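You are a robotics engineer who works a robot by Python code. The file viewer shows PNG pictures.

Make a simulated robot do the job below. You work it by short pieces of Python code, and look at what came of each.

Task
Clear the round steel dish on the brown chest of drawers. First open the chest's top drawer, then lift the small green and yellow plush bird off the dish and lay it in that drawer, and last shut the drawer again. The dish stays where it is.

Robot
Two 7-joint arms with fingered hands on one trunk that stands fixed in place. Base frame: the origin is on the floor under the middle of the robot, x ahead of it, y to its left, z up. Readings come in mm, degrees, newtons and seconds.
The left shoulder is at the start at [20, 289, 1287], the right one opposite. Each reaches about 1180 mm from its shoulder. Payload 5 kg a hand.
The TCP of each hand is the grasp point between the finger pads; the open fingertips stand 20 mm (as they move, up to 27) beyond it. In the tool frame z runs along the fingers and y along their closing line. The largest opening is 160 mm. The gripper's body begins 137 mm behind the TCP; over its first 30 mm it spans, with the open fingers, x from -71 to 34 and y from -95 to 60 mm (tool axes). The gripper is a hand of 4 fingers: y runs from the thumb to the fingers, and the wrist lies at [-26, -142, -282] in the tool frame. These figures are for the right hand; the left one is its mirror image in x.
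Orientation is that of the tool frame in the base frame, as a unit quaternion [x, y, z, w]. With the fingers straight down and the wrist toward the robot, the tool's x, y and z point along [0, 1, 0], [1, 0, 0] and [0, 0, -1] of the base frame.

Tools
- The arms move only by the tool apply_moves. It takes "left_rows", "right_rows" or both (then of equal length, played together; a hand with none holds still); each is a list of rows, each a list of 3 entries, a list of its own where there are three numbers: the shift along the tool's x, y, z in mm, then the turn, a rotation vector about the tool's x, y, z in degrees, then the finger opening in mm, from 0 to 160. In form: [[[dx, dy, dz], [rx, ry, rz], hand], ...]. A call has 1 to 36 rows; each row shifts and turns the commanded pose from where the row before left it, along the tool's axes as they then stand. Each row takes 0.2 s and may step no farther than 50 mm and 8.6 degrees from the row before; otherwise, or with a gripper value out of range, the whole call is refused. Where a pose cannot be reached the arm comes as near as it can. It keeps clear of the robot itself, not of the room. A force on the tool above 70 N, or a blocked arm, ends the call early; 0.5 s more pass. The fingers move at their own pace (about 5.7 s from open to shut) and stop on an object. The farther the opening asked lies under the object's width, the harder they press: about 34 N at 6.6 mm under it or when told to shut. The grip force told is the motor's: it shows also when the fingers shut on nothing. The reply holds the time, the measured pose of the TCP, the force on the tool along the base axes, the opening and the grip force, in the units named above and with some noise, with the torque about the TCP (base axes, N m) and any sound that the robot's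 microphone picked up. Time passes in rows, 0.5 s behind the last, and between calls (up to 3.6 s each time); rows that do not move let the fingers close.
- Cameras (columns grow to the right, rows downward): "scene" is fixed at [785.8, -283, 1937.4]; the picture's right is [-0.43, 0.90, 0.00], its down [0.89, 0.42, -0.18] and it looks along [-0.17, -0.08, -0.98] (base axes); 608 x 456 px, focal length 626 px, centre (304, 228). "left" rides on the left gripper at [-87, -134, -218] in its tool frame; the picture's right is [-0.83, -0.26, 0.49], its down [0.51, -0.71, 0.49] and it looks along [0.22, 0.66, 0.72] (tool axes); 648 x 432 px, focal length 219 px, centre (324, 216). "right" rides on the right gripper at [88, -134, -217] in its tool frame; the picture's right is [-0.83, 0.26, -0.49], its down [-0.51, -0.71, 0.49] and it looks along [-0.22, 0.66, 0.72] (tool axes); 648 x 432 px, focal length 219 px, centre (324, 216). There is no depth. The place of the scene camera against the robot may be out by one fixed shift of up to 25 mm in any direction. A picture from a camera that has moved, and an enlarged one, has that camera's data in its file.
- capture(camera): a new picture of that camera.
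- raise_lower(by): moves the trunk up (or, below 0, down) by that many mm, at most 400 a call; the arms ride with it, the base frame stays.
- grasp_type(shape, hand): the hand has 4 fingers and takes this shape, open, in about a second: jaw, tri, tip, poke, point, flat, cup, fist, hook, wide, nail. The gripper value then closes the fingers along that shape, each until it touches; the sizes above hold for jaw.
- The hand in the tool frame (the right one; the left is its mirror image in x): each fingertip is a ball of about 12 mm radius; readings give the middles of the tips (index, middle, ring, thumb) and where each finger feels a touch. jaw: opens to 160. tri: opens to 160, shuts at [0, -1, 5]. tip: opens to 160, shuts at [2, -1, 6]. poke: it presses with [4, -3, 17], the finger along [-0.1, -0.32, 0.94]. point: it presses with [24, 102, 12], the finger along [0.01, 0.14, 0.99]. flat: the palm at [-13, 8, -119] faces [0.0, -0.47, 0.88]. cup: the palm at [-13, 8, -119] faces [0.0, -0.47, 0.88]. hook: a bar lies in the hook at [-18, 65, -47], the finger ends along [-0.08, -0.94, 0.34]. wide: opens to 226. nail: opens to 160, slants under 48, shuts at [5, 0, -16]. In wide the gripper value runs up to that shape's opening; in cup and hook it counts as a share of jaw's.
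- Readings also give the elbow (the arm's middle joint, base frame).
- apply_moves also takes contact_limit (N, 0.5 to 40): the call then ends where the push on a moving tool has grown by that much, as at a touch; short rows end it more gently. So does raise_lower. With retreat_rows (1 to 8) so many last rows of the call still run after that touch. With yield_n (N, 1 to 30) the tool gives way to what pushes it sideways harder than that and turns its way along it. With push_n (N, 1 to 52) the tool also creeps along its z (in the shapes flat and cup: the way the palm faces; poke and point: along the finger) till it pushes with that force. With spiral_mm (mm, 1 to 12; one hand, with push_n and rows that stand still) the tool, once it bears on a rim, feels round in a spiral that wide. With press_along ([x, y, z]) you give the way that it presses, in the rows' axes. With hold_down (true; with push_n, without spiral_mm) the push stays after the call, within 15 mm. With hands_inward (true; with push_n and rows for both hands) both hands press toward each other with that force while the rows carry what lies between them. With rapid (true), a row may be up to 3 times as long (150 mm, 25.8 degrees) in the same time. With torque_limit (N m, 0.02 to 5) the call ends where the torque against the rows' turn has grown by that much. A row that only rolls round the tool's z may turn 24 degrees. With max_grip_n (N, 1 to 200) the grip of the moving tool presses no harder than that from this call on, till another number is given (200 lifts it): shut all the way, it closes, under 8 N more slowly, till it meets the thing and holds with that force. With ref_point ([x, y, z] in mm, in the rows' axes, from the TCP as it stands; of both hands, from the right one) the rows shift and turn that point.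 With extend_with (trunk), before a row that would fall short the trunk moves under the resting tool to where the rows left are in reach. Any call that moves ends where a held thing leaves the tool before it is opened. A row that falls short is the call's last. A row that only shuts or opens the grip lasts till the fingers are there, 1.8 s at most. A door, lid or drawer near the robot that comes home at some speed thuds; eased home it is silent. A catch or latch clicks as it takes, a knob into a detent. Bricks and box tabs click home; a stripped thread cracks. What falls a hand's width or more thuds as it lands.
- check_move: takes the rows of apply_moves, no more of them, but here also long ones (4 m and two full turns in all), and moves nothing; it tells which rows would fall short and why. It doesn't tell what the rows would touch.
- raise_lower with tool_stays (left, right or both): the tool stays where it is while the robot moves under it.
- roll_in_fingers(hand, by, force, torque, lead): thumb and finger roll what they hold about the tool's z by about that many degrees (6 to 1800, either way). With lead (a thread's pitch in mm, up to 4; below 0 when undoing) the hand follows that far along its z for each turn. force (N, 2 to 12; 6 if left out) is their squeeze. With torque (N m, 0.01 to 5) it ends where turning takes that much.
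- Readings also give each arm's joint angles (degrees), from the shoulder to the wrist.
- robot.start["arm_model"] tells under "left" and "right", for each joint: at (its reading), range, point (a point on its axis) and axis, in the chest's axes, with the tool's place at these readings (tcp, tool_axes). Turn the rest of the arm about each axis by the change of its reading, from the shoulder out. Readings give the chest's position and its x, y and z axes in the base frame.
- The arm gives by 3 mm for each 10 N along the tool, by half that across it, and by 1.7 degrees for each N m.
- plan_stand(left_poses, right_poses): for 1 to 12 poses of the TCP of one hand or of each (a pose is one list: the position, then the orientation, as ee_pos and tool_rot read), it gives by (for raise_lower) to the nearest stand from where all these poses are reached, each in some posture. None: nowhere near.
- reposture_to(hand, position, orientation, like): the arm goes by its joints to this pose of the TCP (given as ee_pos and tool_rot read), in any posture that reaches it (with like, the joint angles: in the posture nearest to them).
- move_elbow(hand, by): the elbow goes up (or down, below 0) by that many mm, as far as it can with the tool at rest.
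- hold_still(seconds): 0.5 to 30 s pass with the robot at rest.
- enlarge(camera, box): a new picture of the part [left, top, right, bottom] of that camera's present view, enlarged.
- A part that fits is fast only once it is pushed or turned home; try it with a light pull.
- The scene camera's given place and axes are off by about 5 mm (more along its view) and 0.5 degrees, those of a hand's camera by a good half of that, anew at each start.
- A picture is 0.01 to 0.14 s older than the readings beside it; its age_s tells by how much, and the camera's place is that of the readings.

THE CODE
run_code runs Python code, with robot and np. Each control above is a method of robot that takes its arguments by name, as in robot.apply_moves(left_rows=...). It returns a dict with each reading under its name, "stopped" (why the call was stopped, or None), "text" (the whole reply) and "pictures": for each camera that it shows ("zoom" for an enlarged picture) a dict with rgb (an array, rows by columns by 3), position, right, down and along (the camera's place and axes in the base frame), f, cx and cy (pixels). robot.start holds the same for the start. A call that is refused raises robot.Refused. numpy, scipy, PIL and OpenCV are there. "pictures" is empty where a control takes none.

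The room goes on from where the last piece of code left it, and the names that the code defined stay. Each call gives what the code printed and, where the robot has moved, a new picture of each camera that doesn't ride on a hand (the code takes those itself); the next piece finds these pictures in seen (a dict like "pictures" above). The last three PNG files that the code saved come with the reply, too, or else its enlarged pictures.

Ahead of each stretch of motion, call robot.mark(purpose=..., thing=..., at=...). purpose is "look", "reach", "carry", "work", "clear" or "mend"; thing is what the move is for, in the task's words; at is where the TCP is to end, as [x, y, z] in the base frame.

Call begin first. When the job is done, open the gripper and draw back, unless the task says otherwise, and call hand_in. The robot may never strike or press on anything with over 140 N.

Request:
begin()

```text
The code runs in /workdir/runs/start0.
t: 0.0
left_ee_pos: [693.2, -107.4, 1084.4]
left_tool_rot: [0.707, 0.707, -0.001, -0.001]
left_ft_force: [0.2, -0.4, 0.2]
left_torque: [-0.02, 0.01, 0.03]
left_finger_gap: 159.5
left_grip_force: 0.0
left_shape: jaw
left_fingertips: [[-11.4, 91.1, 5.0], [18.8, 91.2, 5.9], [48.2, 92.7, 0.4], [-0.4, -93.4, 2.9]]
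left_joint angles: [128.6, 0.0, 54.6, 93.1, 89.3, 54.5, -87.0]
left_elbow: [385.0, 259.0, 1548.7]
right_ee_pos: [547.4, -624.2, 1006.8]
right_tool_rot: [0.707, 0.707, 0.0, -0.001]
right_ft_force: [0.1, 0.3, 0.4]
right_torque: [-0.02, 0.02, 0.0]
right_finger_gap: 159.5
right_grip_force: 0.1
right_shape: jaw
right_fingertips: [[11.1, 90.6, 5.5], [-19.1, 91.8, 5.9], [-48.0, 93.7, 0.0], [0.3, -93.1, 2.1]]
right_joint angles: [146.4, 15.6, -43.0, 115.3, -86.2, 35.4, 55.3]
right_elbow: [277.4, -433.5, 1625.1]
trunk travel left (down, up): [-289.0, 401.0]
chest position: [9.1, -5.7, 1287.0]
chest axes: [[1.0, -0.0002, -0.0072], [0.0002, 1.0, 0.0036], [0.0072, -0.0036, 1.0]]
at 0 s; pictures: scene
```

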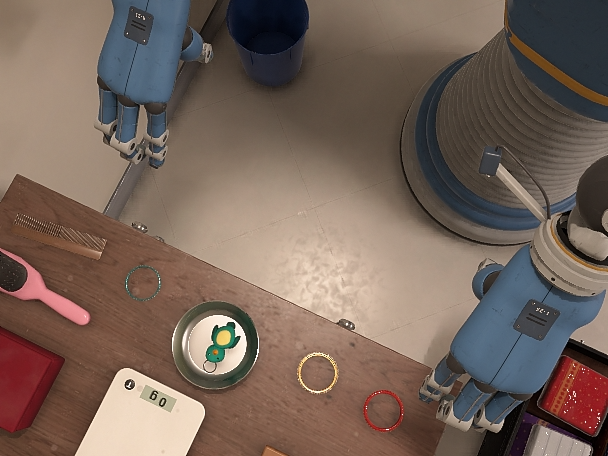

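```python
from PIL import Image
import json
print({k:(v if k not in('pictures','text') else None) for k,v in robot.start.items()})
def save(p,name,scale=1):
    im=Image.fromarray(p['rgb'])
    if scale!=1: im=im.resize((int(im.width*scale),int(im.height*scale)),Image.LANCZOS)
    im.save(name)
S0=robot.capture(camera='scene')['pictures']['scene']
L0=robot.capture(camera='left')['pictures']['left']
R0=robot.capture(camera='right')['pictures']['right']
for n,p in (('S0',S0),('L0',L0),('R0',R0)):
    save(p,n+'.png',2)
    print(n,{k:v for k,v in p.items() if k!='rgb'})
```

```text
{'stopped': None, 'text': None, 't': 0.0, 'left_ee_pos': [693.2, -107.4, 1084.4], 'left_tool_rot': [0.707, 0.707, -0.001, -0.001], 'left_ft_force': [0.2, -0.4, 0.2], 'left_torque': [-0.02, 0.01, 0.03], 'left_finger_gap': 159.5, 'left_grip_force': 0.0, 'left_shape': 'jaw', 'left_fingertips': [[-11.4, 91.1, 5.0], [18.8, 91.2, 5.9], [48.2, 92.7, 0.4], [-0.4, -93.4, 2.9]], 'left_joint angles': [128.6, 0.0, 54.6, 93.1, 89.3, 54.5, -87.0], 'left_elbow': [385.0, 259.0, 1548.7], 'right_ee_pos': [547.4, -624.2, 1006.8], 'right_tool_rot': [0.707, 0.707, 0.0, -0.001], 'right_ft_force': [0.1, 0.3, 0.4], 'right_torque': [-0.02, 0.02, 0.0], 'right_finger_gap': 159.5, 'right_grip_force': 0.1, 'right_shape': 'jaw', 'right_fingertips': [[11.1, 90.6, 5.5], [-19.1, 91.8, 5.9], [-48.0, 93.7, 0.0], [0.3, -93.1, 2.1]], 'right_joint angles': [146.4, 15.6, -43.0, 115.3, -86.2, 35.4, 55.3], 'right_elbow': [277.4, -433.5, 1625.1], 'trunk travel left (down, up)': [-289.0, 401.0], 'chest position': [9.1, -5.7, 1287.0], 'chest axes': [[1.0, -0.0002, -0.0072], [0.0002, 1.0, 0.0036], [0.0072, -0.0036, 1.0]], 'pictures': None, 'arm_model': {'left': {'at': [128.6, 0.01, 54.62, 93.1, 89.34, 54.48, -87.02], 'range': [[-66.0, 170.0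], [-23.0, 147.0], [-147.0, 147.0], [2.0, 144.0], [-164.0, 164.0], [-115.0, 115.0], [-172.0, 172.0]], 'point': [[10.7, 212.9, 0.2], [10.7, 293.7, 0.0], [115.0, 294.1, 84.4], [370.9, 266.6, 266.0], [441.0, 157.3, 223.5], [531.4, -71.7, 88.7], [565.0, -72.0, 45.2]], 'axis': [[0.0, -1.0, 0.0036], [-0.6295, 0.0028, 0.777], [-0.777, -0.0025, -0.6295], [0.5132, 0.5767, -0.6357], [-0.322, 0.8159, 0.4802], [0.7896, -0.0484, 0.6117], [-0.6122, 0.0052, 0.7907]], 'slides': [False, False, False, False, False, False, False], 'tcp': [677.5, -99.9, -191.2], 'tool_axes': [[0.0004, 1.0, -0.0063], [0.9999, -0.0003, 0.0131], [0.0131, -0.0063, -0.9999]]}, 'right': {'at': [146.44, 15.55, -42.96, 115.34, -86.21, 35.39, 55.26], 'range': [[-66.0, 170.0], [-23.0, 147.0], [-147.0, 147.0], [2.0, 144.0], [-164.0, 164.0], [-115.0, 115.0], [-172.0, 172.0]], 'point': [[10.7, -203.6, 1.8], [10.7, -284.4, 2.1], [81.4, -320.0, 110.4], [264.1, -425.8, 344.1], [319.6, -507.5, 249.8], [386.5, -642.7, 13.1], [420.1, -643.0, -30.4]], 'axis': [[0.0, -1.0, 0.0036], [0.8373, -0.002, -0.5468], [0.5268, -0.2652, 0.8076], [0.6779, 0.7043, -0.2109], [0.2381, -0.4817, -0.8434], [0.6493, -0.5669, 0.5071], [0.6125, -0.0056, -0.7905]], 'slides': [False, False, False, False, False, False, False], 'tcp': [532.7, -618.2, -267.1], 'tool_axes': [[0.0006, 1.0, -0.0066], [0.9999, -0.0005, 0.0134], [0.0134, -0.0066, -0.9999]]}}}
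S0 {'position': array([ 785.8, -283. , 1937.4]), 'right': array([-0.4275,  0.904 ,  0.    ]), 'down': array([ 0.8888,  0.4202, -0.1829]), 'along': array([-0.1653, -0.0782, -0.9831]), 'f': 626.4, 'cx': 304.0, 'cy': 228.0, 'age_s': 0.107}
L0 {'position': array([ 559.5, -196.2, 1301.3]), 'right': array([-0.2595, -0.8341, -0.4869]), 'down': array([-0.7106,  0.5063, -0.4885]), 'along': array([ 0.654 ,  0.2192, -0.7241]), 'f': 219.1, 'cx': 324.0, 'cy': 216.0, 'age_s': 0.031}
R0 {'position': array([ 414.1, -538.4, 1222.9]), 'right': array([ 0.2586, -0.8353,  0.4851]), 'down': array([-0.7105, -0.5048, -0.4905]), 'along': array([ 0.6545, -0.2178, -0.7239]), 'f': 219.1, 'cx': 324.0, 'cy': 216.0, 'age_s': 0.042}
at 0 s; pictures: S0.png, L0.png, R0.png
```

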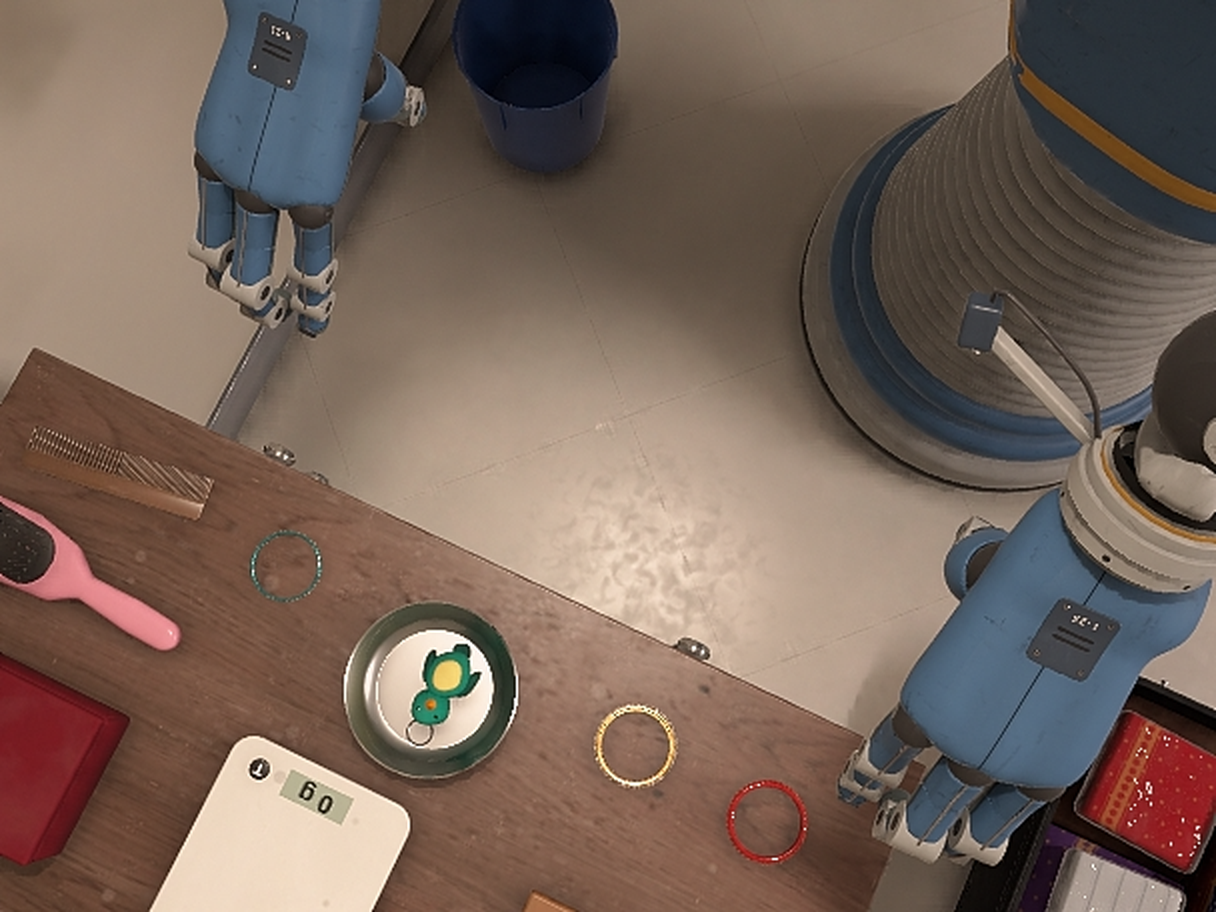

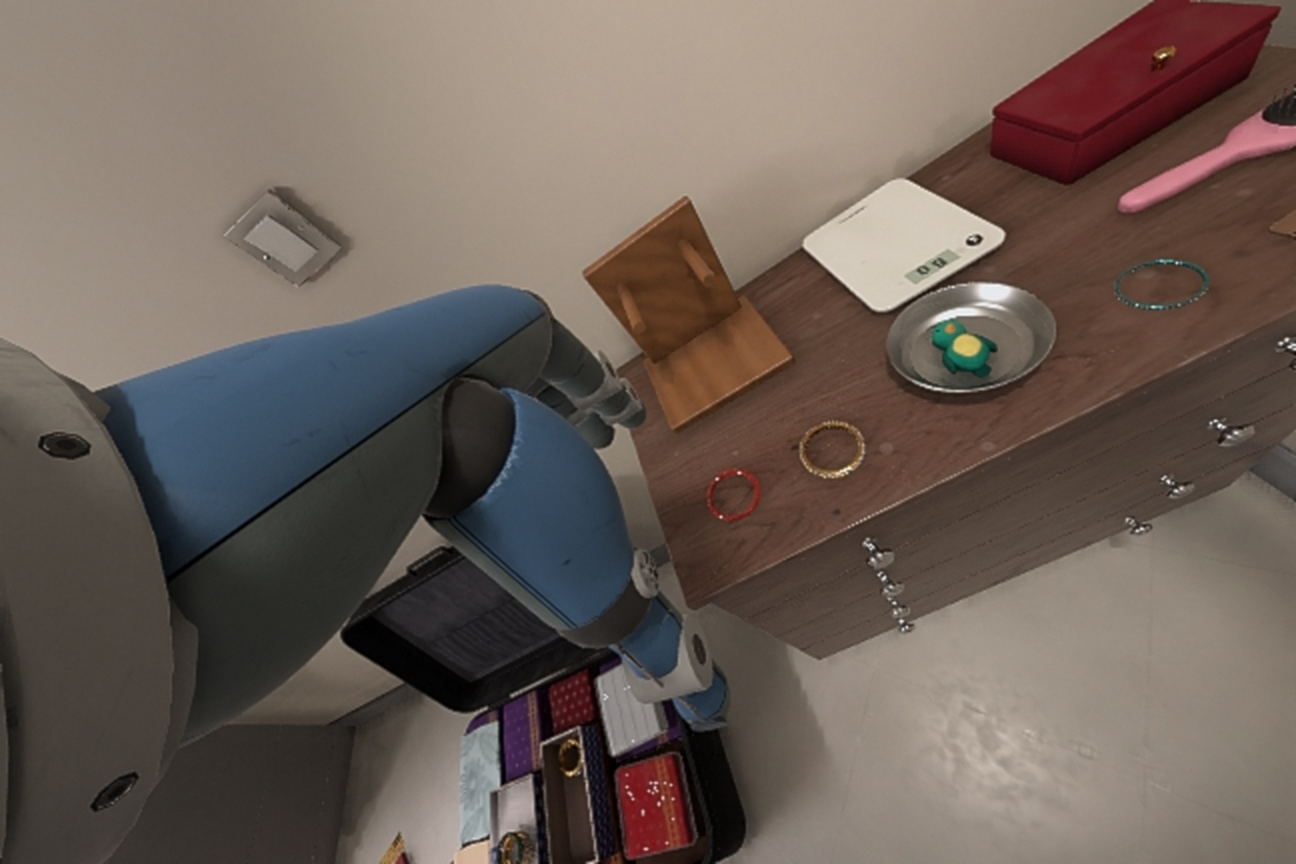

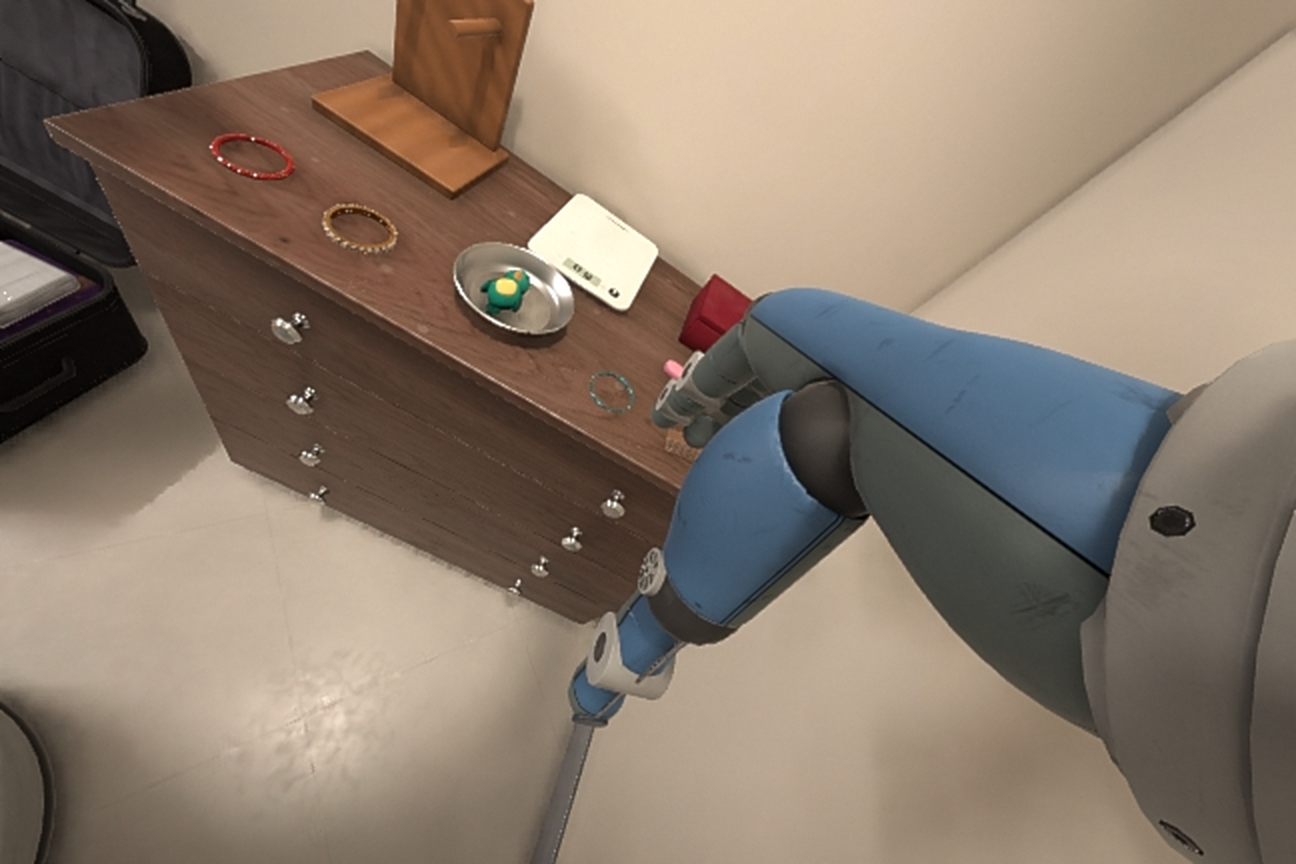

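```python
def zoom(cam,box,name):
    r=robot.enlarge(camera=cam,box=box)
    p=r['pictures']['zoom']
    save(p,name+'.png')
    print(name,p['rgb'].shape,{k:v for k,v in p.items() if k!='rgb'})
    return p
ZL1=zoom('left',[390,230,498,302],'ZL1')
ZR1=zoom('right',[96,130,204,202],'ZR1')
ZS1=zoom('scene',[296,290,397,366],'ZS1')
```

```text
ZL1 (432, 648, 3) {'position': array([ 559.5, -196.2, 1301.3]), 'right': array([-0.2595, -0.8341, -0.4869]), 'down': array([-0.7106,  0.5063, -0.4885]), 'along': array([ 0.654 ,  0.2192, -0.7241]), 'f': 1314.7, 'cx': -396.0, 'cy': -84.0, 'age_s': 0.031}
ZR1 (432, 648, 3) {'position': array([ 414.1, -538.4, 1222.9]), 'right': array([ 0.2586, -0.8353,  0.4851]), 'down': array([-0.7105, -0.5048, -0.4905]), 'along': array([ 0.6545, -0.2178, -0.7239]), 'f': 1314.7, 'cx': 1368.0, 'cy': 516.0, 'age_s': 0.042}
ZS1 (456, 608, 3) {'position': array([ 785.8, -283. , 1937.4]), 'right': array([-0.4275,  0.904 ,  0.    ]), 'down': array([ 0.8888,  0.4202, -0.1829]), 'along': array([-0.1653, -0.0782, -0.9831]), 'f': 3758.5, 'cx': 49.0, 'cy': -372.0, 'age_s': 0.107}
at 0 s; pictures: ZL1.png, ZR1.png, ZS1.png
```

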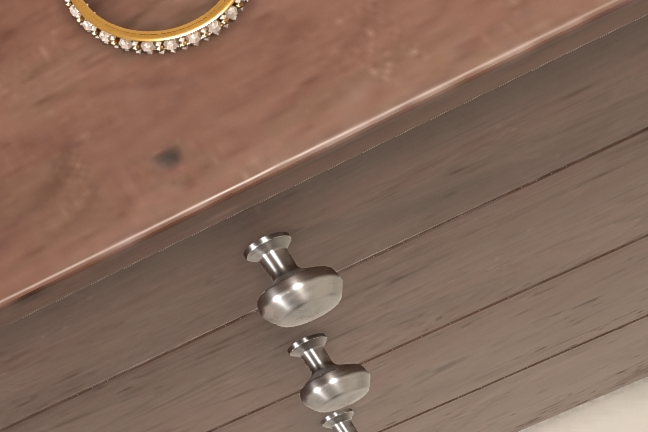

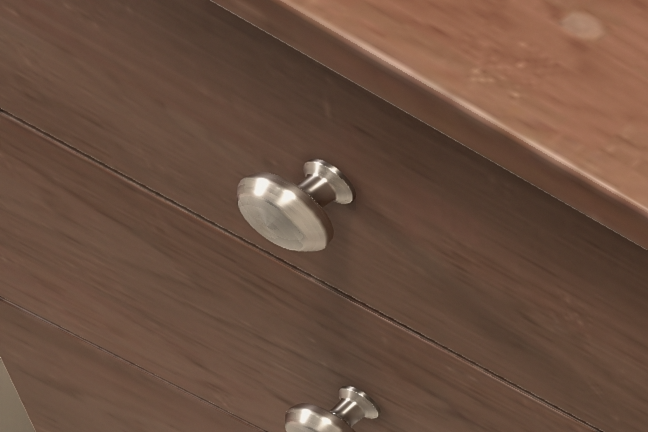

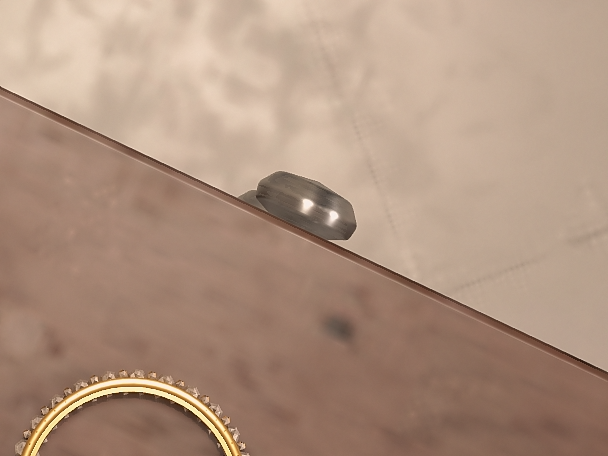

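```python
def ray(p,u,v):
    d=np.array(p['along'])+np.array(p['right'])*(u-p['cx'])/p['f']+np.array(p['down'])*(v-p['cy'])/p['f']
    return np.array(p['position'],float),d/np.linalg.norm(d)
def tri(*obs):
    A=np.zeros((3,3));b=np.zeros(3);rs=[]
    for p,u,v in obs:
        o,d=ray(p,u,v);M=np.eye(3)-np.outer(d,d);A+=M;b+=M@o;rs.append((o,M))
    X=np.linalg.solve(A,b)
    return X.round(1),[round(float(np.linalg.norm(M@(X-o))),1) for o,M in rs]
def hit(p,u,v,val,ax=2):
    o,d=ray(p,u,v);return (o+d*(val-o[ax])/d[ax]).round(1)
def proj(p,X):
    d=np.array(X,float)-p['position'];z=d@p['along']
    return np.array([p['cx']+p['f']*(d@p['right'])/z,p['cy']+p['f']*(d@p['down'])/z])
print('knob head',tri((ZL1,300,296),(ZR1,286,212)),tri((ZL1,300,296),(ZR1,286,212),(ZS1,306,208)))
print('knob base',tri((ZL1,267,246),(ZR1,329,181)))
print('dark spot',tri((ZL1,168,157),(ZS1,338,327)),tri((ZL1,168,157),(R0,142,120.3)))
ZL2=zoom('left',[432,133,540,205],'ZL2')
ZR2=zoom('right',[204,108,312,180],'ZR2')
ZS2=zoom('scene',[156,296,284,392],'ZS2')
```

```text
knob head (array([ 725.4, -236.8,  703.7]), [0.3, 0.3]) (array([ 721.2, -233. ,  708.2]), [4.2, 6.4, 10.3])
knob base (array([ 747.9, -236.8,  703.9]), [0.2, 0.2])
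dark spot (array([ 749. , -212.4,  834.9]), [4.9, 4.9]) (array([ 759.7, -218.2,  803.3]), [0.7, 0.7])
ZL2 (432, 648, 3) {'position': array([ 559.5, -196.2, 1301.3]), 'right': array([-0.2595, -0.8341, -0.4869]), 'down': array([-0.7106,  0.5063, -0.4885]), 'along': array([ 0.654 ,  0.2192, -0.7241]), 'f': 1314.7, 'cx': -648.0, 'cy': 498.0, 'age_s': 0.031}
ZR2 (432, 648, 3) {'position': array([ 414.1, -538.4, 1222.9]), 'right': array([ 0.2586, -0.8353,  0.4851]), 'down': array([-0.7105, -0.5048, -0.4905]), 'along': array([ 0.6545, -0.2178, -0.7239]), 'f': 1314.7, 'cx': 720.0, 'cy': 648.0, 'age_s': 0.042}
ZS2 (456, 608, 3) {'position': array([ 785.8, -283. , 1937.4]), 'right': array([-0.4275,  0.904 ,  0.    ]), 'down': array([ 0.8888,  0.4202, -0.1829]), 'along': array([-0.1653, -0.0782, -0.9831]), 'f': 2975.5, 'cx': 703.0, 'cy': -323.0, 'age_s': 0.107}
at 0 s; pictures: ZL2.png, ZR2.png, ZS2.png
```

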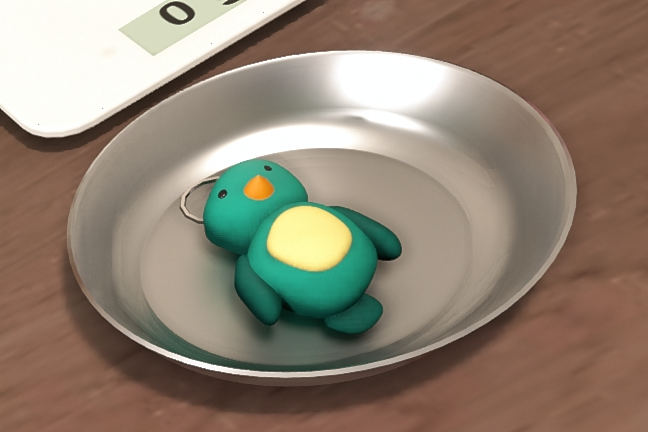

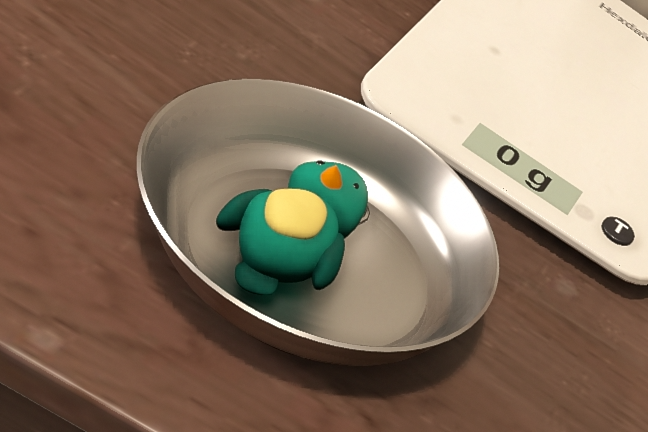

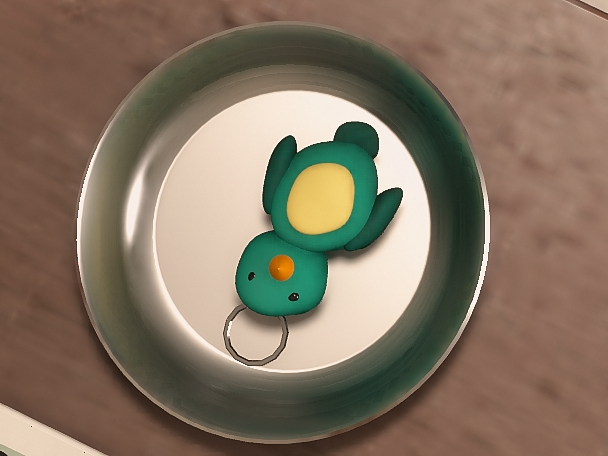

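```python
feat={
'beak':((ZL2,259,176),(ZR2,334,166),(ZS2,281,268)),
'eyeL':((ZL2,222,194),(ZR2,320,162),(ZS2,294,297)),
'eyeR':((ZL2,268,168),(ZR2,356,186),(ZS2,251,276)),
'belly':((ZL2,309,236),(ZR2,296,211),(ZS2,321,199)),
'tail':((ZL2,355,315),(ZR2,257,277),(ZS2,357,141)),
'wingL':((ZL2,273,321),(ZR2,220,226),(ZS2,399,190)),
'wingR':((ZL2,398,255),(ZR2,318,286),(ZS2,292,138)),
'knob':((ZL1,300,296),(ZR1,286,212),(ZS1,306,208)),
}
for k,(a,b,c) in feat.items():
    X,e=tri(a,b)
    print(k,X,e,'scene hit',hit(*c,X[2]), (X-hit(*c,X[2])).round(1))
ZL3=zoom('left',[300,250,408,322],'ZL3')
ZR3=zoom('right',[0,30,108,102],'ZR3')
ZR4=zoom('right',[240,215,348,287],'ZR4')
```

```text
beak [ 867.5 -424.2  853.2] [1.1, 1.1] scene hit [ 862.2 -413.8  853.2] [  5.3 -10.4   0. ]
eyeL [ 875.6 -416.1  843.9] [0.7, 0.7] scene hit [ 870.  -406.   843.9] [  5.6 -10.1   0. ]
eyeR [ 875.2 -433.2  844.1] [0.9, 0.9] scene hit [ 870.  -423.4  844.1] [ 5.2 -9.8  0. ]
belly [ 840.8 -423.   844.8] [0.9, 0.9] scene hit [ 834.8 -412.7  844.8] [  6.  -10.3   0. ]
tail [ 817.5 -422.9  823.6] [0.0, 0.0] scene hit [ 811.1 -412.7  823.6] [  6.4 -10.2   0. ]
wingL [ 827.6 -400.8  828. ] [0.8, 0.8] scene hit [ 820.4 -390.3  828. ] [  7.2 -10.5   0. ]
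wingR [ 826.3 -444.3  829.5] [0.6, 0.6] scene hit [ 820.3 -434.1  829.5] [  6.  -10.2   0. ]
knob [ 725.4 -236.8  703.7] [0.3, 0.3] scene hit [ 715.8 -223.9  703.7] [  9.6 -12.9   0. ]
ZL3 (432, 648, 3) {'position': array([ 559.5, -196.2, 1301.3]), 'right': array([-0.2595, -0.8341, -0.4869]), 'down': array([-0.7106,  0.5063, -0.4885]), 'along': array([ 0.654 ,  0.2192, -0.7241]), 'f': 1314.7, 'cx': 144.0, 'cy': -204.0, 'age_s': 0.031}
ZR3 (432, 648, 3) {'position': array([ 414.1, -538.4, 1222.9]), 'right': array([ 0.2586, -0.8353,  0.4851]), 'down': array([-0.7105, -0.5048, -0.4905]), 'along': array([ 0.6545, -0.2178, -0.7239]), 'f': 1314.7, 'cx': 1944.0, 'cy': 1116.0, 'age_s': 0.042}
ZR4 (432, 648, 3) {'position': array([ 414.1, -538.4, 1222.9]), 'right': array([ 0.2586, -0.8353,  0.4851]), 'down': array([-0.7105, -0.5048, -0.4905]), 'along': array([ 0.6545, -0.2178, -0.7239]), 'f': 1314.7, 'cx': 504.0, 'cy': 6.0, 'age_s': 0.042}
at 0 s; pictures: ZL3.png, ZR3.png, ZR4.png
```

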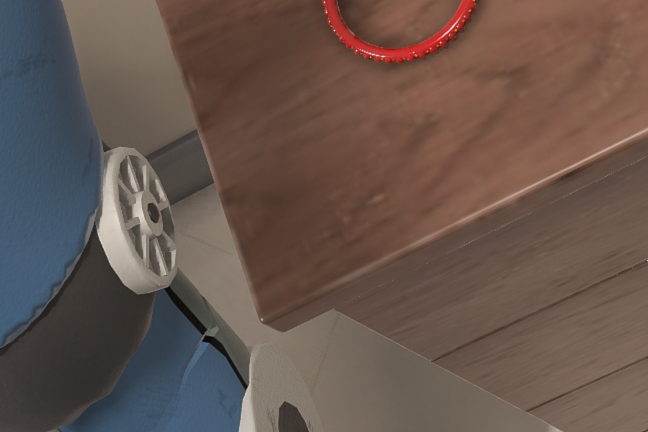

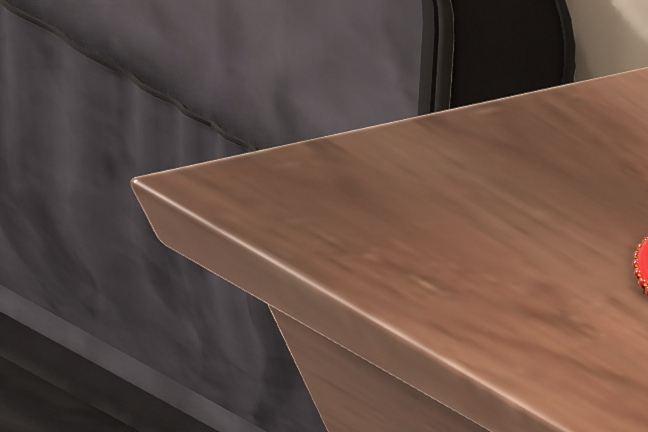

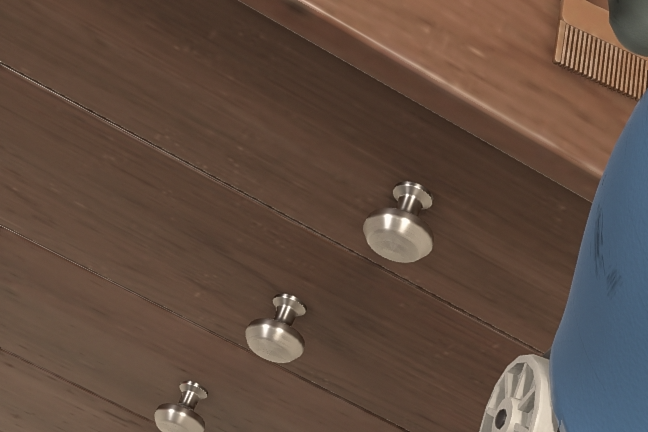

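```python
print('corner',tri((ZL3,262,321),(ZR3,134,181)), tri((ZL3,283,331),(ZR3,160,242)))
print('top edge R', [hit(ZR4,u,v,803) for u,v in ((310,3),(590,170))],[hit(ZR1,u,v,803) for u,v in ((283,2),(645,211))],[hit(ZL1,u,v,803) for u,v in ((2,302),(620,0))])
print('scene edge',[hit(S0,u/2,v/2,803) for u,v in ((35,348),(850,730),(0,403))])
print('knob2',hit(ZR4,398,234,725.4,0),hit(ZR4,398,234,703.7),hit(ZR4,412,195,703.7))
print('drawer line',[hit(ZR1,u,v,748,0) for u,v in ((0,111),(600,430),(0,297))],[hit(ZL1,u,v,748,0) for u,v in ((648,128),(0,430),(648,235))])
print('2nd knob',tri((ZL1,335,387),(ZR1,318,425)))
print('body edge',hit(ZR3,270,307,748,0),hit(ZR3,328,430,748,0),hit(ZL3,334,311,748,0))
# knob dia
for p,a,b in ((ZL1,(258,308),(343,281)),(ZR1,(237,186),(332,238)),(ZS1,(258,187),(356,231))):
    print(np.linalg.norm(hit(p,*a,703.7)-hit(p,*b,703.7)))
# dish
for z in (825,830,835,840):
    ptsL=[hit(ZL2,u,v,z) for u,v in ((68,235),(577,185),(360,50),(280,377),(180,90),(480,330),(130,342),(520,94))]
    ptsR=[hit(ZR2,u,v,z) for u,v in ((137,165),(498,265),(250,79),(390,351),(210,290),(420,140),(165,102),(470,326))]
    ptsS=[hit(ZS2,u,v,z) for u,v in ((77,235),(490,228),(285,21),(285,443))]
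    out=[]
    for pts in (ptsL,ptsR,ptsS):
        P=np.array(pts)[:,:2];A=np.c_[2*P,np.ones(len(P))];s=np.linalg.lstsq(A,(P**2).sum(1),rcond=None)[0]
        out.append((s[:2].round(1),np.sqrt(s[2]+s[0]**2+s[1]**2).round(1)))
    print(z,out)
off=np.array([6,-10.2,0])
for n,(u,v) in dict(bodyR=(272,200),bodyL=(374,205),bodyR2=(281,180),bodyL2=(368,216),bottom=(344,143),neck=(300,245),headR=(237,262),headL=(327,295),headtop=(263,313),wLo=(385,228),wRo=(266,172),tailend=(364,123),ringend=(242,363)).items():
    print(n,hit(ZS2,u,v,828)+off)
```

```text
corner (array([739.6, -16. , 800.9]), [0.2, 0.2]) (array([738.6, -16.4, 782.2]), [0.7, 0.7])
top edge R [array([ 740.8, -587.8,  803. ]), array([ 738.9, -725.3,  803. ])] [array([ 737.8, -237.2,  803. ]), array([ 738.3, -366.6,  803. ])] [array([ 739.6, -139.6,  803. ]), array([ 739.2, -369.3,  803. ])]
scene edge [array([ 731.4, -902.1,  803. ]), array([726.5, -74.2, 803. ]), array([ 791.1, -904.9,  803. ])]
knob2 [ 725.4 -683.5  705.7] [ 726.6 -684.1  703.7] [ 749.  -683.8  703.7]
drawer line [array([748. , -92.6, 627.5]), array([ 748. , -354.3,  630.8]), array([748. , -50.9, 462.7])] [array([ 748. , -400.6,  628.7]), array([748. , -91.3, 629.7]), array([ 748. , -415.3,  460.3])]
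2nd knob (array([ 723.2, -236.8,  552.2]), [0.4, 0.4])
body edge [748.  -32.  767.6] [748.  -32.2 720.5] [748.  -30.6 751.7]
33.675658865120944
36.599999999999994
34.60708020044456
825 [(array([ 867.4, -439.7]), np.float64(77.2)), (array([ 873.5, -426.2]), np.float64(76.9)), (array([ 851.3, -422.6]), np.float64(76.1))]
830 [(array([ 864.2, -437.2]), np.float64(76.4)), (array([ 867.7, -427.6]), np.float64(76.0)), (array([ 851.1, -422. ]), np.float64(75.7))]
835 [(array([ 861. , -434.6]), np.float64(75.6)), (array([ 862., -429.]), np.float64(75.0)), (array([ 850.8, -421.3]), np.float64(75.4))]
840 [(array([ 857.7, -432. ]), np.float64(74.8)), (array([ 856.2, -430.4]), np.float64(74.0)), (array([ 850.5, -420.7]), np.float64(75.0))]
bodyR [ 849.5 -441.   828. ]
bodyL [ 835.2 -406.4  828. ]
bodyR2 [ 841.7 -441.3  828. ]
bodyL2 [ 839.7 -406.6  828. ]
bottom [ 819.7 -426.4  828. ]
neck [ 859.7 -424.4  828. ]
headR [ 875.  -442.5  828. ]
headL [ 871.5 -407.5  828. ]
headtop [ 887.2 -425.7  828. ]
wLo [ 840.9 -399.   828. ]
wRo [ 841.4 -447.6  828. ]
tailend [ 810.1 -423.   828. ]
ringend [ 906.3 -424.5  828. ]
at 0 s; pictures: none, as the robot has not moved
```

```python
from scipy.spatial.transform import Rotation as Rot, Slerp
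from scipy.interpolate import CubicSpline
state=dict(robot.start)
def pose(h,st=None):
    st=st or state
    return np.array(st[h+'_ee_pos'],float),Rot.from_quat(st[h+'_tool_rot'])
def frame(z,y):
    z=np.array(z,float);z/=np.linalg.norm(z);y=np.array(y,float);y-=z*(y@z);y/=np.linalg.norm(y)
    return Rot.from_matrix(np.c_[np.cross(y,z),y,z])
def rows_from(p0,R0_,seq):
    rows=[];p=p0;R=R0_
    for q,Q,g in seq:
        rows.append([[round(float(a),3) for a in R.inv().apply(np.array(q,float)-p)],[round(float(a),3) for a in (R.inv()*Q).as_rotvec(degrees=True)],float(g)])
        p=np.array(q,float);R=Q
    return rows
print('back corner',hit(R0,369/2,51/2,802), hit(L0,990/2,128/2,802))
pl,Rl=pose('left');pr,Rr=pose('right')
for roll in (0,30,60,90,120):
  for tilt in (0,15):
    a=np.radians(roll);t=np.radians(tilt)
    y=np.array([0,-np.sin(a),np.cos(a)])
    Q=frame([1,0,0],y)*Rot.from_rotvec([0,-t,0])
    rows=rows_from(pl,Rl,[([640,-237,720],Q,60),([722,-237,704],Q,60),([620,-237,704],Q,60),([500,-237,704],Q,60)])
    r=robot.check_move(left_rows=rows)
    print(roll,tilt,Q.apply([0,0,1]).round(2),r['text'])
```

```text
back corner [1183.   -15.7  802. ] [1175.7 -707.1  802. ]
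0 0 [1. 0. 0.] left hand would fall short: row 1, 2, 3, 4 (row 1: the arm would meet the robot's body; short by 72.0 mm and 17.0 degrees; the last pose is in reach with the trunk moved by -200.0 mm; with extend_with the robot looks for a place from which the rows are in reach)
left fingertips at the last pose, as now bent (base frame): [[504.0, -247.0, 795.0], [505.0, -217.0, 796.0], [499.0, -188.0, 797.0], [503.0, -236.0, 611.0]]
0 15 [ 0.97 -0.26  0.  ] left hand would fall short: row 1, 2, 3, 4 (row 1: the arm would meet the robot's body; short by 34.0 mm and 8.0 degrees; the last pose is in reach with the trunk moved by -100.0 mm; with extend_with the robot looks for a place from which the rows are in reach)
left fingertips at the last pose, as now bent (base frame): [[501.0, -248.0, 795.0], [510.0, -219.0, 796.0], [512.0, -190.0, 797.0], [503.0, -237.0, 611.0]]
30 0 [1. 0. 0.] left hand would fall short: row 1, 2, 3, 4 (row 1: the arm would meet the robot's body; short by 44.0 mm and 11.0 degrees; the last pose is in reach with the trunk moved by -100.0 mm; with extend_with the robot looks for a place from which the rows are in reach)
left fingertips at the last pose, as now bent (base frame): [[504.0, -291.0, 778.0], [505.0, -266.0, 794.0], [499.0, -241.0, 809.0], [503.0, -190.0, 624.0]]
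30 15 [ 0.97 -0.22 -0.13] left hand would fall short: row 2 (row 2: the arm would meet the robot's body; short by 26.0 mm and 0.0 degrees; another posture of the arm reaches the last pose; with extend_with the robot looks for a place from which the rows are in reach)
left fingertips at the last pose, as now bent (base frame): [[501.0, -292.0, 777.0], [510.0, -268.0, 792.0], [512.0, -243.0, 808.0], [503.0, -190.0, 623.0]]
60 0 [1. 0. 0.] left hand would fall short: row 2 (row 2: the arm would meet the robot's body; short by 9.0 mm and 0.0 degrees; another posture of the arm reaches the last pose; with extend_with the robot looks for a place from which the rows are in reach)
left fingertips at the last pose, as now bent (base frame): [[504.0, -320.0, 740.0], [505.0, -306.0, 767.0], [499.0, -293.0, 792.0], [503.0, -156.0, 658.0]]
60 15 [ 0.97 -0.13 -0.22] every row is in reach
left fingertips at the last pose, as now bent (base frame): [[501.0, -321.0, 740.0], [510.0, -307.0, 765.0], [512.0, -294.0, 791.0], [503.0, -156.0, 657.0]]
90 0 [1. 0. 0.] every row is in reach
left fingertips at the last pose, as now bent (base frame): [[504.0, -327.0, 693.0], [505.0, -328.0, 723.0], [499.0, -329.0, 752.0], [502.0, -143.0, 704.0]]
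90 15 [ 0.97 -0.   -0.26] every row is in reach
left fingertips at the last pose, as now bent (base frame): [[501.0, -327.0, 693.0], [510.0, -328.0, 721.0], [512.0, -329.0, 751.0], [502.0, -143.0, 704.0]]
120 0 [ 1.  0. -0.] every row is in reach
left fingertips at the last pose, as now bent (base frame): [[505.0, -309.0, 649.0], [505.0, -325.0, 675.0], [499.0, -341.0, 699.0], [502.0, -156.0, 751.0]]
120 15 [ 0.97  0.13 -0.22] every row is in reach
left fingertips at the last pose, as now bent (base frame): [[502.0, -309.0, 649.0], [510.0, -324.0, 673.0], [512.0, -340.0, 698.0], [502.0, -155.0, 750.0]]
at 0 s; pictures: scene
```

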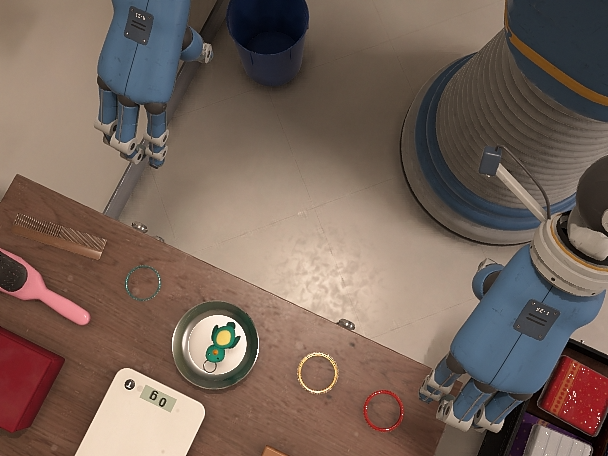

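```python
def ease(n,a=0.25):
    t=np.linspace(0,1,2001)
    v=np.minimum(1,np.minimum(t/a,(1-t)/a));v=np.sin(v*np.pi/2)
    s=np.cumsum(v);s=(s-s[0])/(s[-1]-s[0])
    return np.interp(np.arange(1,n+1)/n,t,s)
def bez(P,s):
    P=[np.array(p,float) for p in P]
    while len(P)>1: P=[(1-s)*a+s*b for a,b in zip(P[:-1],P[1:])]
    return P[0]
def path(P,Ra,Rb,g,n,rs=(0,1),a=0.25):
    u=np.linspace(0,1,400);pts=np.array([bez(P,x) for x in u])
    L=np.r_[0,np.cumsum(np.linalg.norm(np.diff(pts,axis=0),axis=1))];L=L/L[-1] if L[-1]>0 else u
    sl=Slerp([0,1],Rot.concatenate([Ra,Rb]));seq=[]
    for s in ease(n,a):
        f=min(1,max(0,(s-rs[0])/(rs[1]-rs[0])))
        seq.append((bez(P,np.interp(s,L,u)),sl(f),g(s) if callable(g) else g))
    return seq
def stats(rows): return max(np.linalg.norm(r[0]) for r in rows).round(1),max(np.linalg.norm(r[1]) for r in rows).round(2),len(rows)
def upd(r):
    for k,v in r.items():
        if k!='pictures': state[k]=v
    return r
QK=frame([1,0,0],[0,-1,0])
seqL=path([pl,[590,-170,1020],[560,-236,702],[660,-236,702]],Rl,QK,56,22,rs=(0,0.88))
rowsL=rows_from(pl,Rl,seqL);print(stats(rowsL))
import itertools
boxL=np.array(list(itertools.product((-39,80),(-107,117),(-206,27))))
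for q,Q,g in seqL:
    W=Q.apply(boxL)+q
    d=np.sqrt(np.maximum(0,739-W[:,0])**2+np.maximum(0,W[:,2]-815)**2).min()
    print(q.round(0),round(d))
print(robot.check_move(left_rows=rowsL+[[[0,0,60],[0,0,0],56],[[0,0,-120],[0,0,0],0],[[0,0,-80],[0,0,0],0],[[0,0,-30],[0,0,0],0],[[0,0,-30],[0,0,0],0]])['text'])
QB=frame([0,0,-1],[0,-1,0])
print(robot.check_move(right_rows=rows_from(pr,Rr,[([850,-424,930],QB,60),([850,-424,835],QB,60),([850,-424,920],QB,60),([660,-450,900],QB,60),([660,-450,670],QB,60)]))['text'])
```

```text
(np.float64(25.4), np.float64(7.58), 22)
[ 690. -109. 1083.] 241
[ 683. -114. 1077.] 238
[ 672. -121. 1067.] 231
[ 660. -130. 1052.] 220
[ 648. -139. 1033.] 205
[ 637. -148. 1012.] 188
[ 627. -157.  990.] 169
[ 620. -165.  967.] 149
[ 613. -173.  944.] 130
[ 608. -180.  920.] 111
[ 604. -187.  896.] 96
[ 601. -194.  872.] 85
[ 599. -201.  848.] 82
[ 599. -207.  823.] 87
[ 600. -214.  799.] 93
[ 603. -220.  774.] 95
[ 609. -225.  750.] 92
[ 619. -230.  729.] 93
[ 632. -234.  712.] 80
[ 646. -236.  704.] 66
[ 656. -236.  702.] 56
[ 660. -236.  702.] 52
every row is in reach
left fingertips at the last pose, as now bent (base frame): [[464.0, -326.0, 691.0], [465.0, -327.0, 721.0], [459.0, -328.0, 750.0], [462.0, -142.0, 702.0]]
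every row is in reach
right fingertips at the last pose, as now bent (base frame): [[670.0, -542.0, 666.0], [640.0, -543.0, 665.0], [611.0, -544.0, 671.0], [659.0, -358.0, 668.0]]
at 0 s; pictures: scene
```

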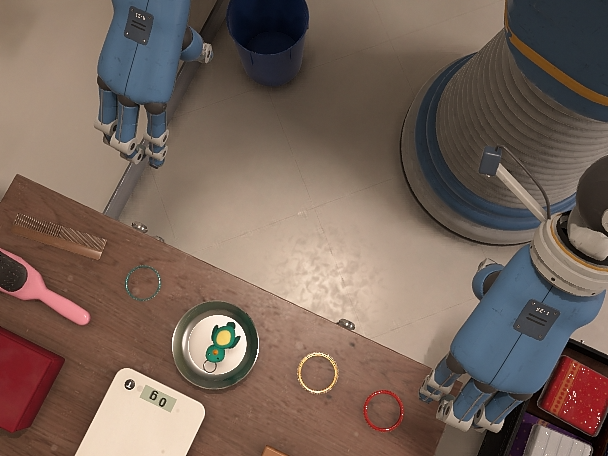

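```python
seqL=path([pl,[600,-170,1020],[565,-236,702],[675,-236,702]],Rl,QK,56,22,rs=(0,0.88))
rowsL=rows_from(pl,Rl,seqL);print(stats(rowsL))
robot.mark(purpose='reach',thing="knob of the chest's top drawer",at=[719,-236,702])
r=upd(robot.apply_moves(left_rows=rowsL));print(r['text'])
L1=robot.capture(camera='left')['pictures']['left'];save(L1,'L1.png',2)
R1=robot.capture(camera='right')['pictures']['right'];save(R1,'R1.png',2)
ZS3=zoom('scene',[280,240,432,354],'ZS3')
```

```text
(np.float64(25.4), np.float64(7.58), 22)
t: 5.7
left_ee_pos: [675.1, -234.6, 701.9]
left_tool_rot: [0.706, -0.003, 0.708, 0.0]
left_ft_force: [-1.1, 0.9, 0.5]
left_torque: [0.0, 0.03, 0.01]
left_finger_gap: 55.6
left_grip_force: 0.0
left_shape: jaw
left_fingertips: [[-10.6, 40.2, 5.9], [19.1, 40.3, 6.3], [47.7, 40.1, 0.0], [-0.5, -42.3, 3.7]]
left_joint angles: [62.1, -13.9, 35.4, 64.0, -36.1, 72.5, -124.2]
left_elbow: [384.4, 159.9, 1062.5]
right_ee_pos: [546.9, -624.1, 1006.8]
right_tool_rot: [0.707, 0.707, 0.0, -0.001]
right_ft_force: [-0.6, 0.2, 0.0]
right_torque: [0.02, 0.03, -0.01]
right_finger_gap: 159.5
right_grip_force: 0.1
right_shape: jaw
right_fingertips: [[11.1, 90.6, 5.5], [-19.1, 91.8, 5.9], [-48.0, 93.7, 0.0], [0.3, -93.1, 2.1]]
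right_joint angles: [146.5, 15.5, -42.9, 115.3, -86.5, 35.2, 55.6]
right_elbow: [273.9, -431.1, 1629.6]
left joints allow a turn about the tool's z of: [40.0, -30.0]
trunk travel left (down, up): [-289.0, 401.0]
chest position: [9.0, -5.4, 1285.8]
chest axes: [[1.0, 0.0, -0.0065], [0.0, 1.0, 0.0044], [0.0065, -0.0044, 1.0]]
ZS3 (456, 608, 3) {'position': array([ 785.8, -283. , 1937.4]), 'right': array([-0.4275,  0.904 ,  0.    ]), 'down': array([ 0.8888,  0.4202, -0.1829]), 'along': array([-0.1653, -0.0782, -0.9831]), 'f': 2505.7, 'cx': 96.0, 'cy': -48.0, 'age_s': 0.068}
at 6 s; pictures: scene, L1.png, R1.png, ZS3.png
```

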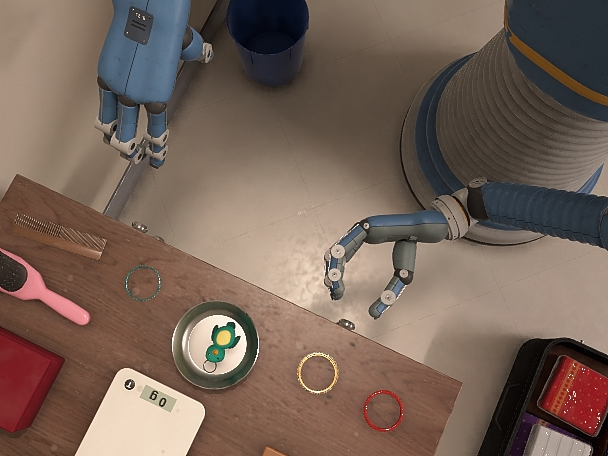

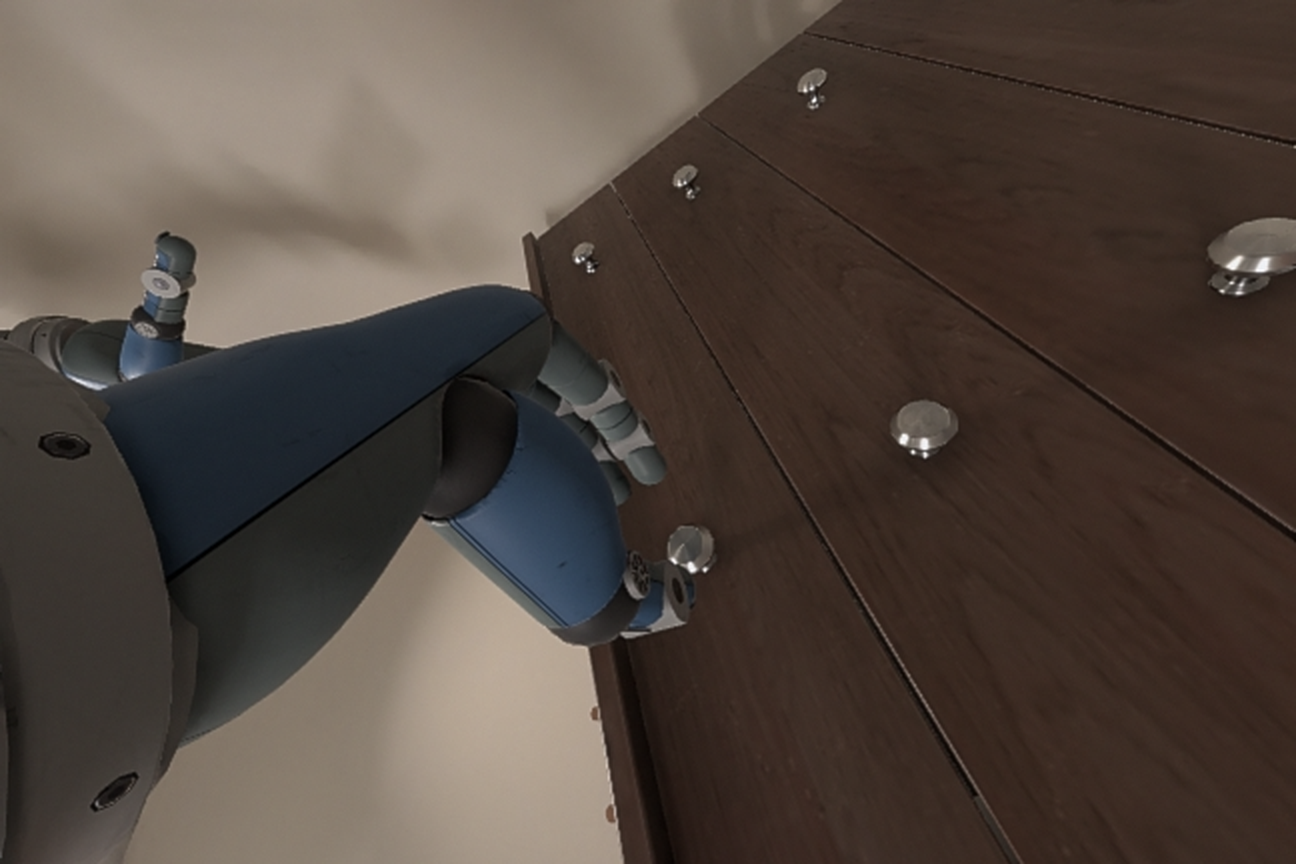

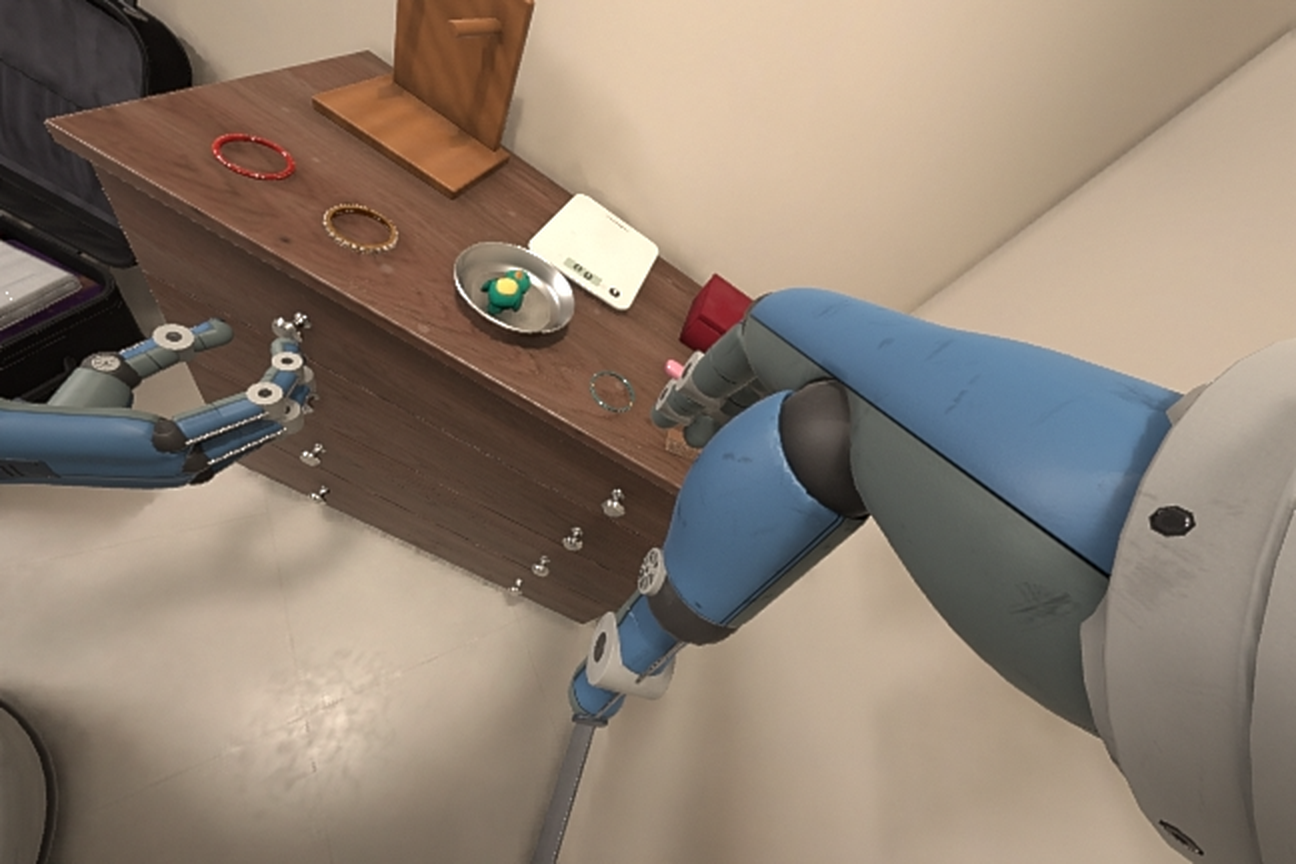

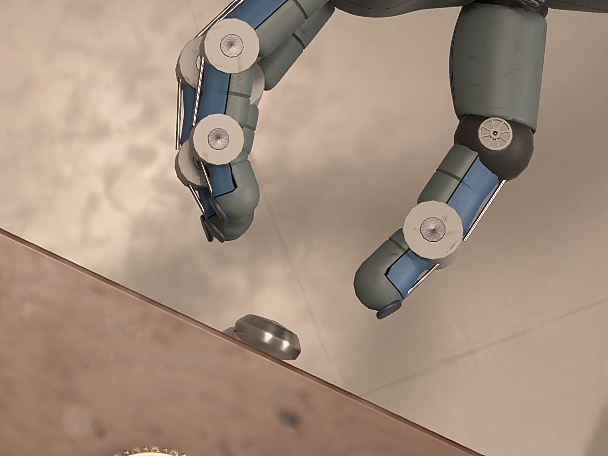

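```python
ZL4=zoom('left',[290,226,398,298],'ZL4')
print(proj(ZL4,[725.4,-236.8,703.7]), proj(L1,[725.4,-236.8,703.7])*2, proj(L1,[725.4,-683.8,703.7])*2)
p,R=pose('left')
tips=R.apply(state['left_fingertips'])+p
print(tips.round(1))
print('scene: thumb',hit(ZS3,379,285,tips[3][2]),'knob',hit(ZS3,267,337,703.7), 'knob front',hit(ZS3,273,324,703.7))
```

```text
ZL4 (432, 648, 3) {'position': array([ 457.3, -102.6,  613. ]), 'right': array([ 0.489 ,  0.2589, -0.833 ]), 'down': array([0.4913, 0.7073, 0.5083]), 'along': array([ 0.7208, -0.6578,  0.2186]), 'f': 1314.7, 'cx': 204.0, 'cy': -60.0, 'age_s': 0.026}
[294.75902664 301.67058225] [678.25070774 552.54769084] [578.13604228 260.32071161]
[[ 680.9 -274.8  691.1]
 [ 681.2 -275.   720.8]
 [ 674.8 -274.9  749.4]
 [ 679.  -192.3  701.6]]
scene: thumb [ 668.7 -185.2  701.6] knob [ 715.1 -224.4  703.7] knob front [ 708.2 -224.3  703.7]
at 6 s; pictures: ZL4.png
```

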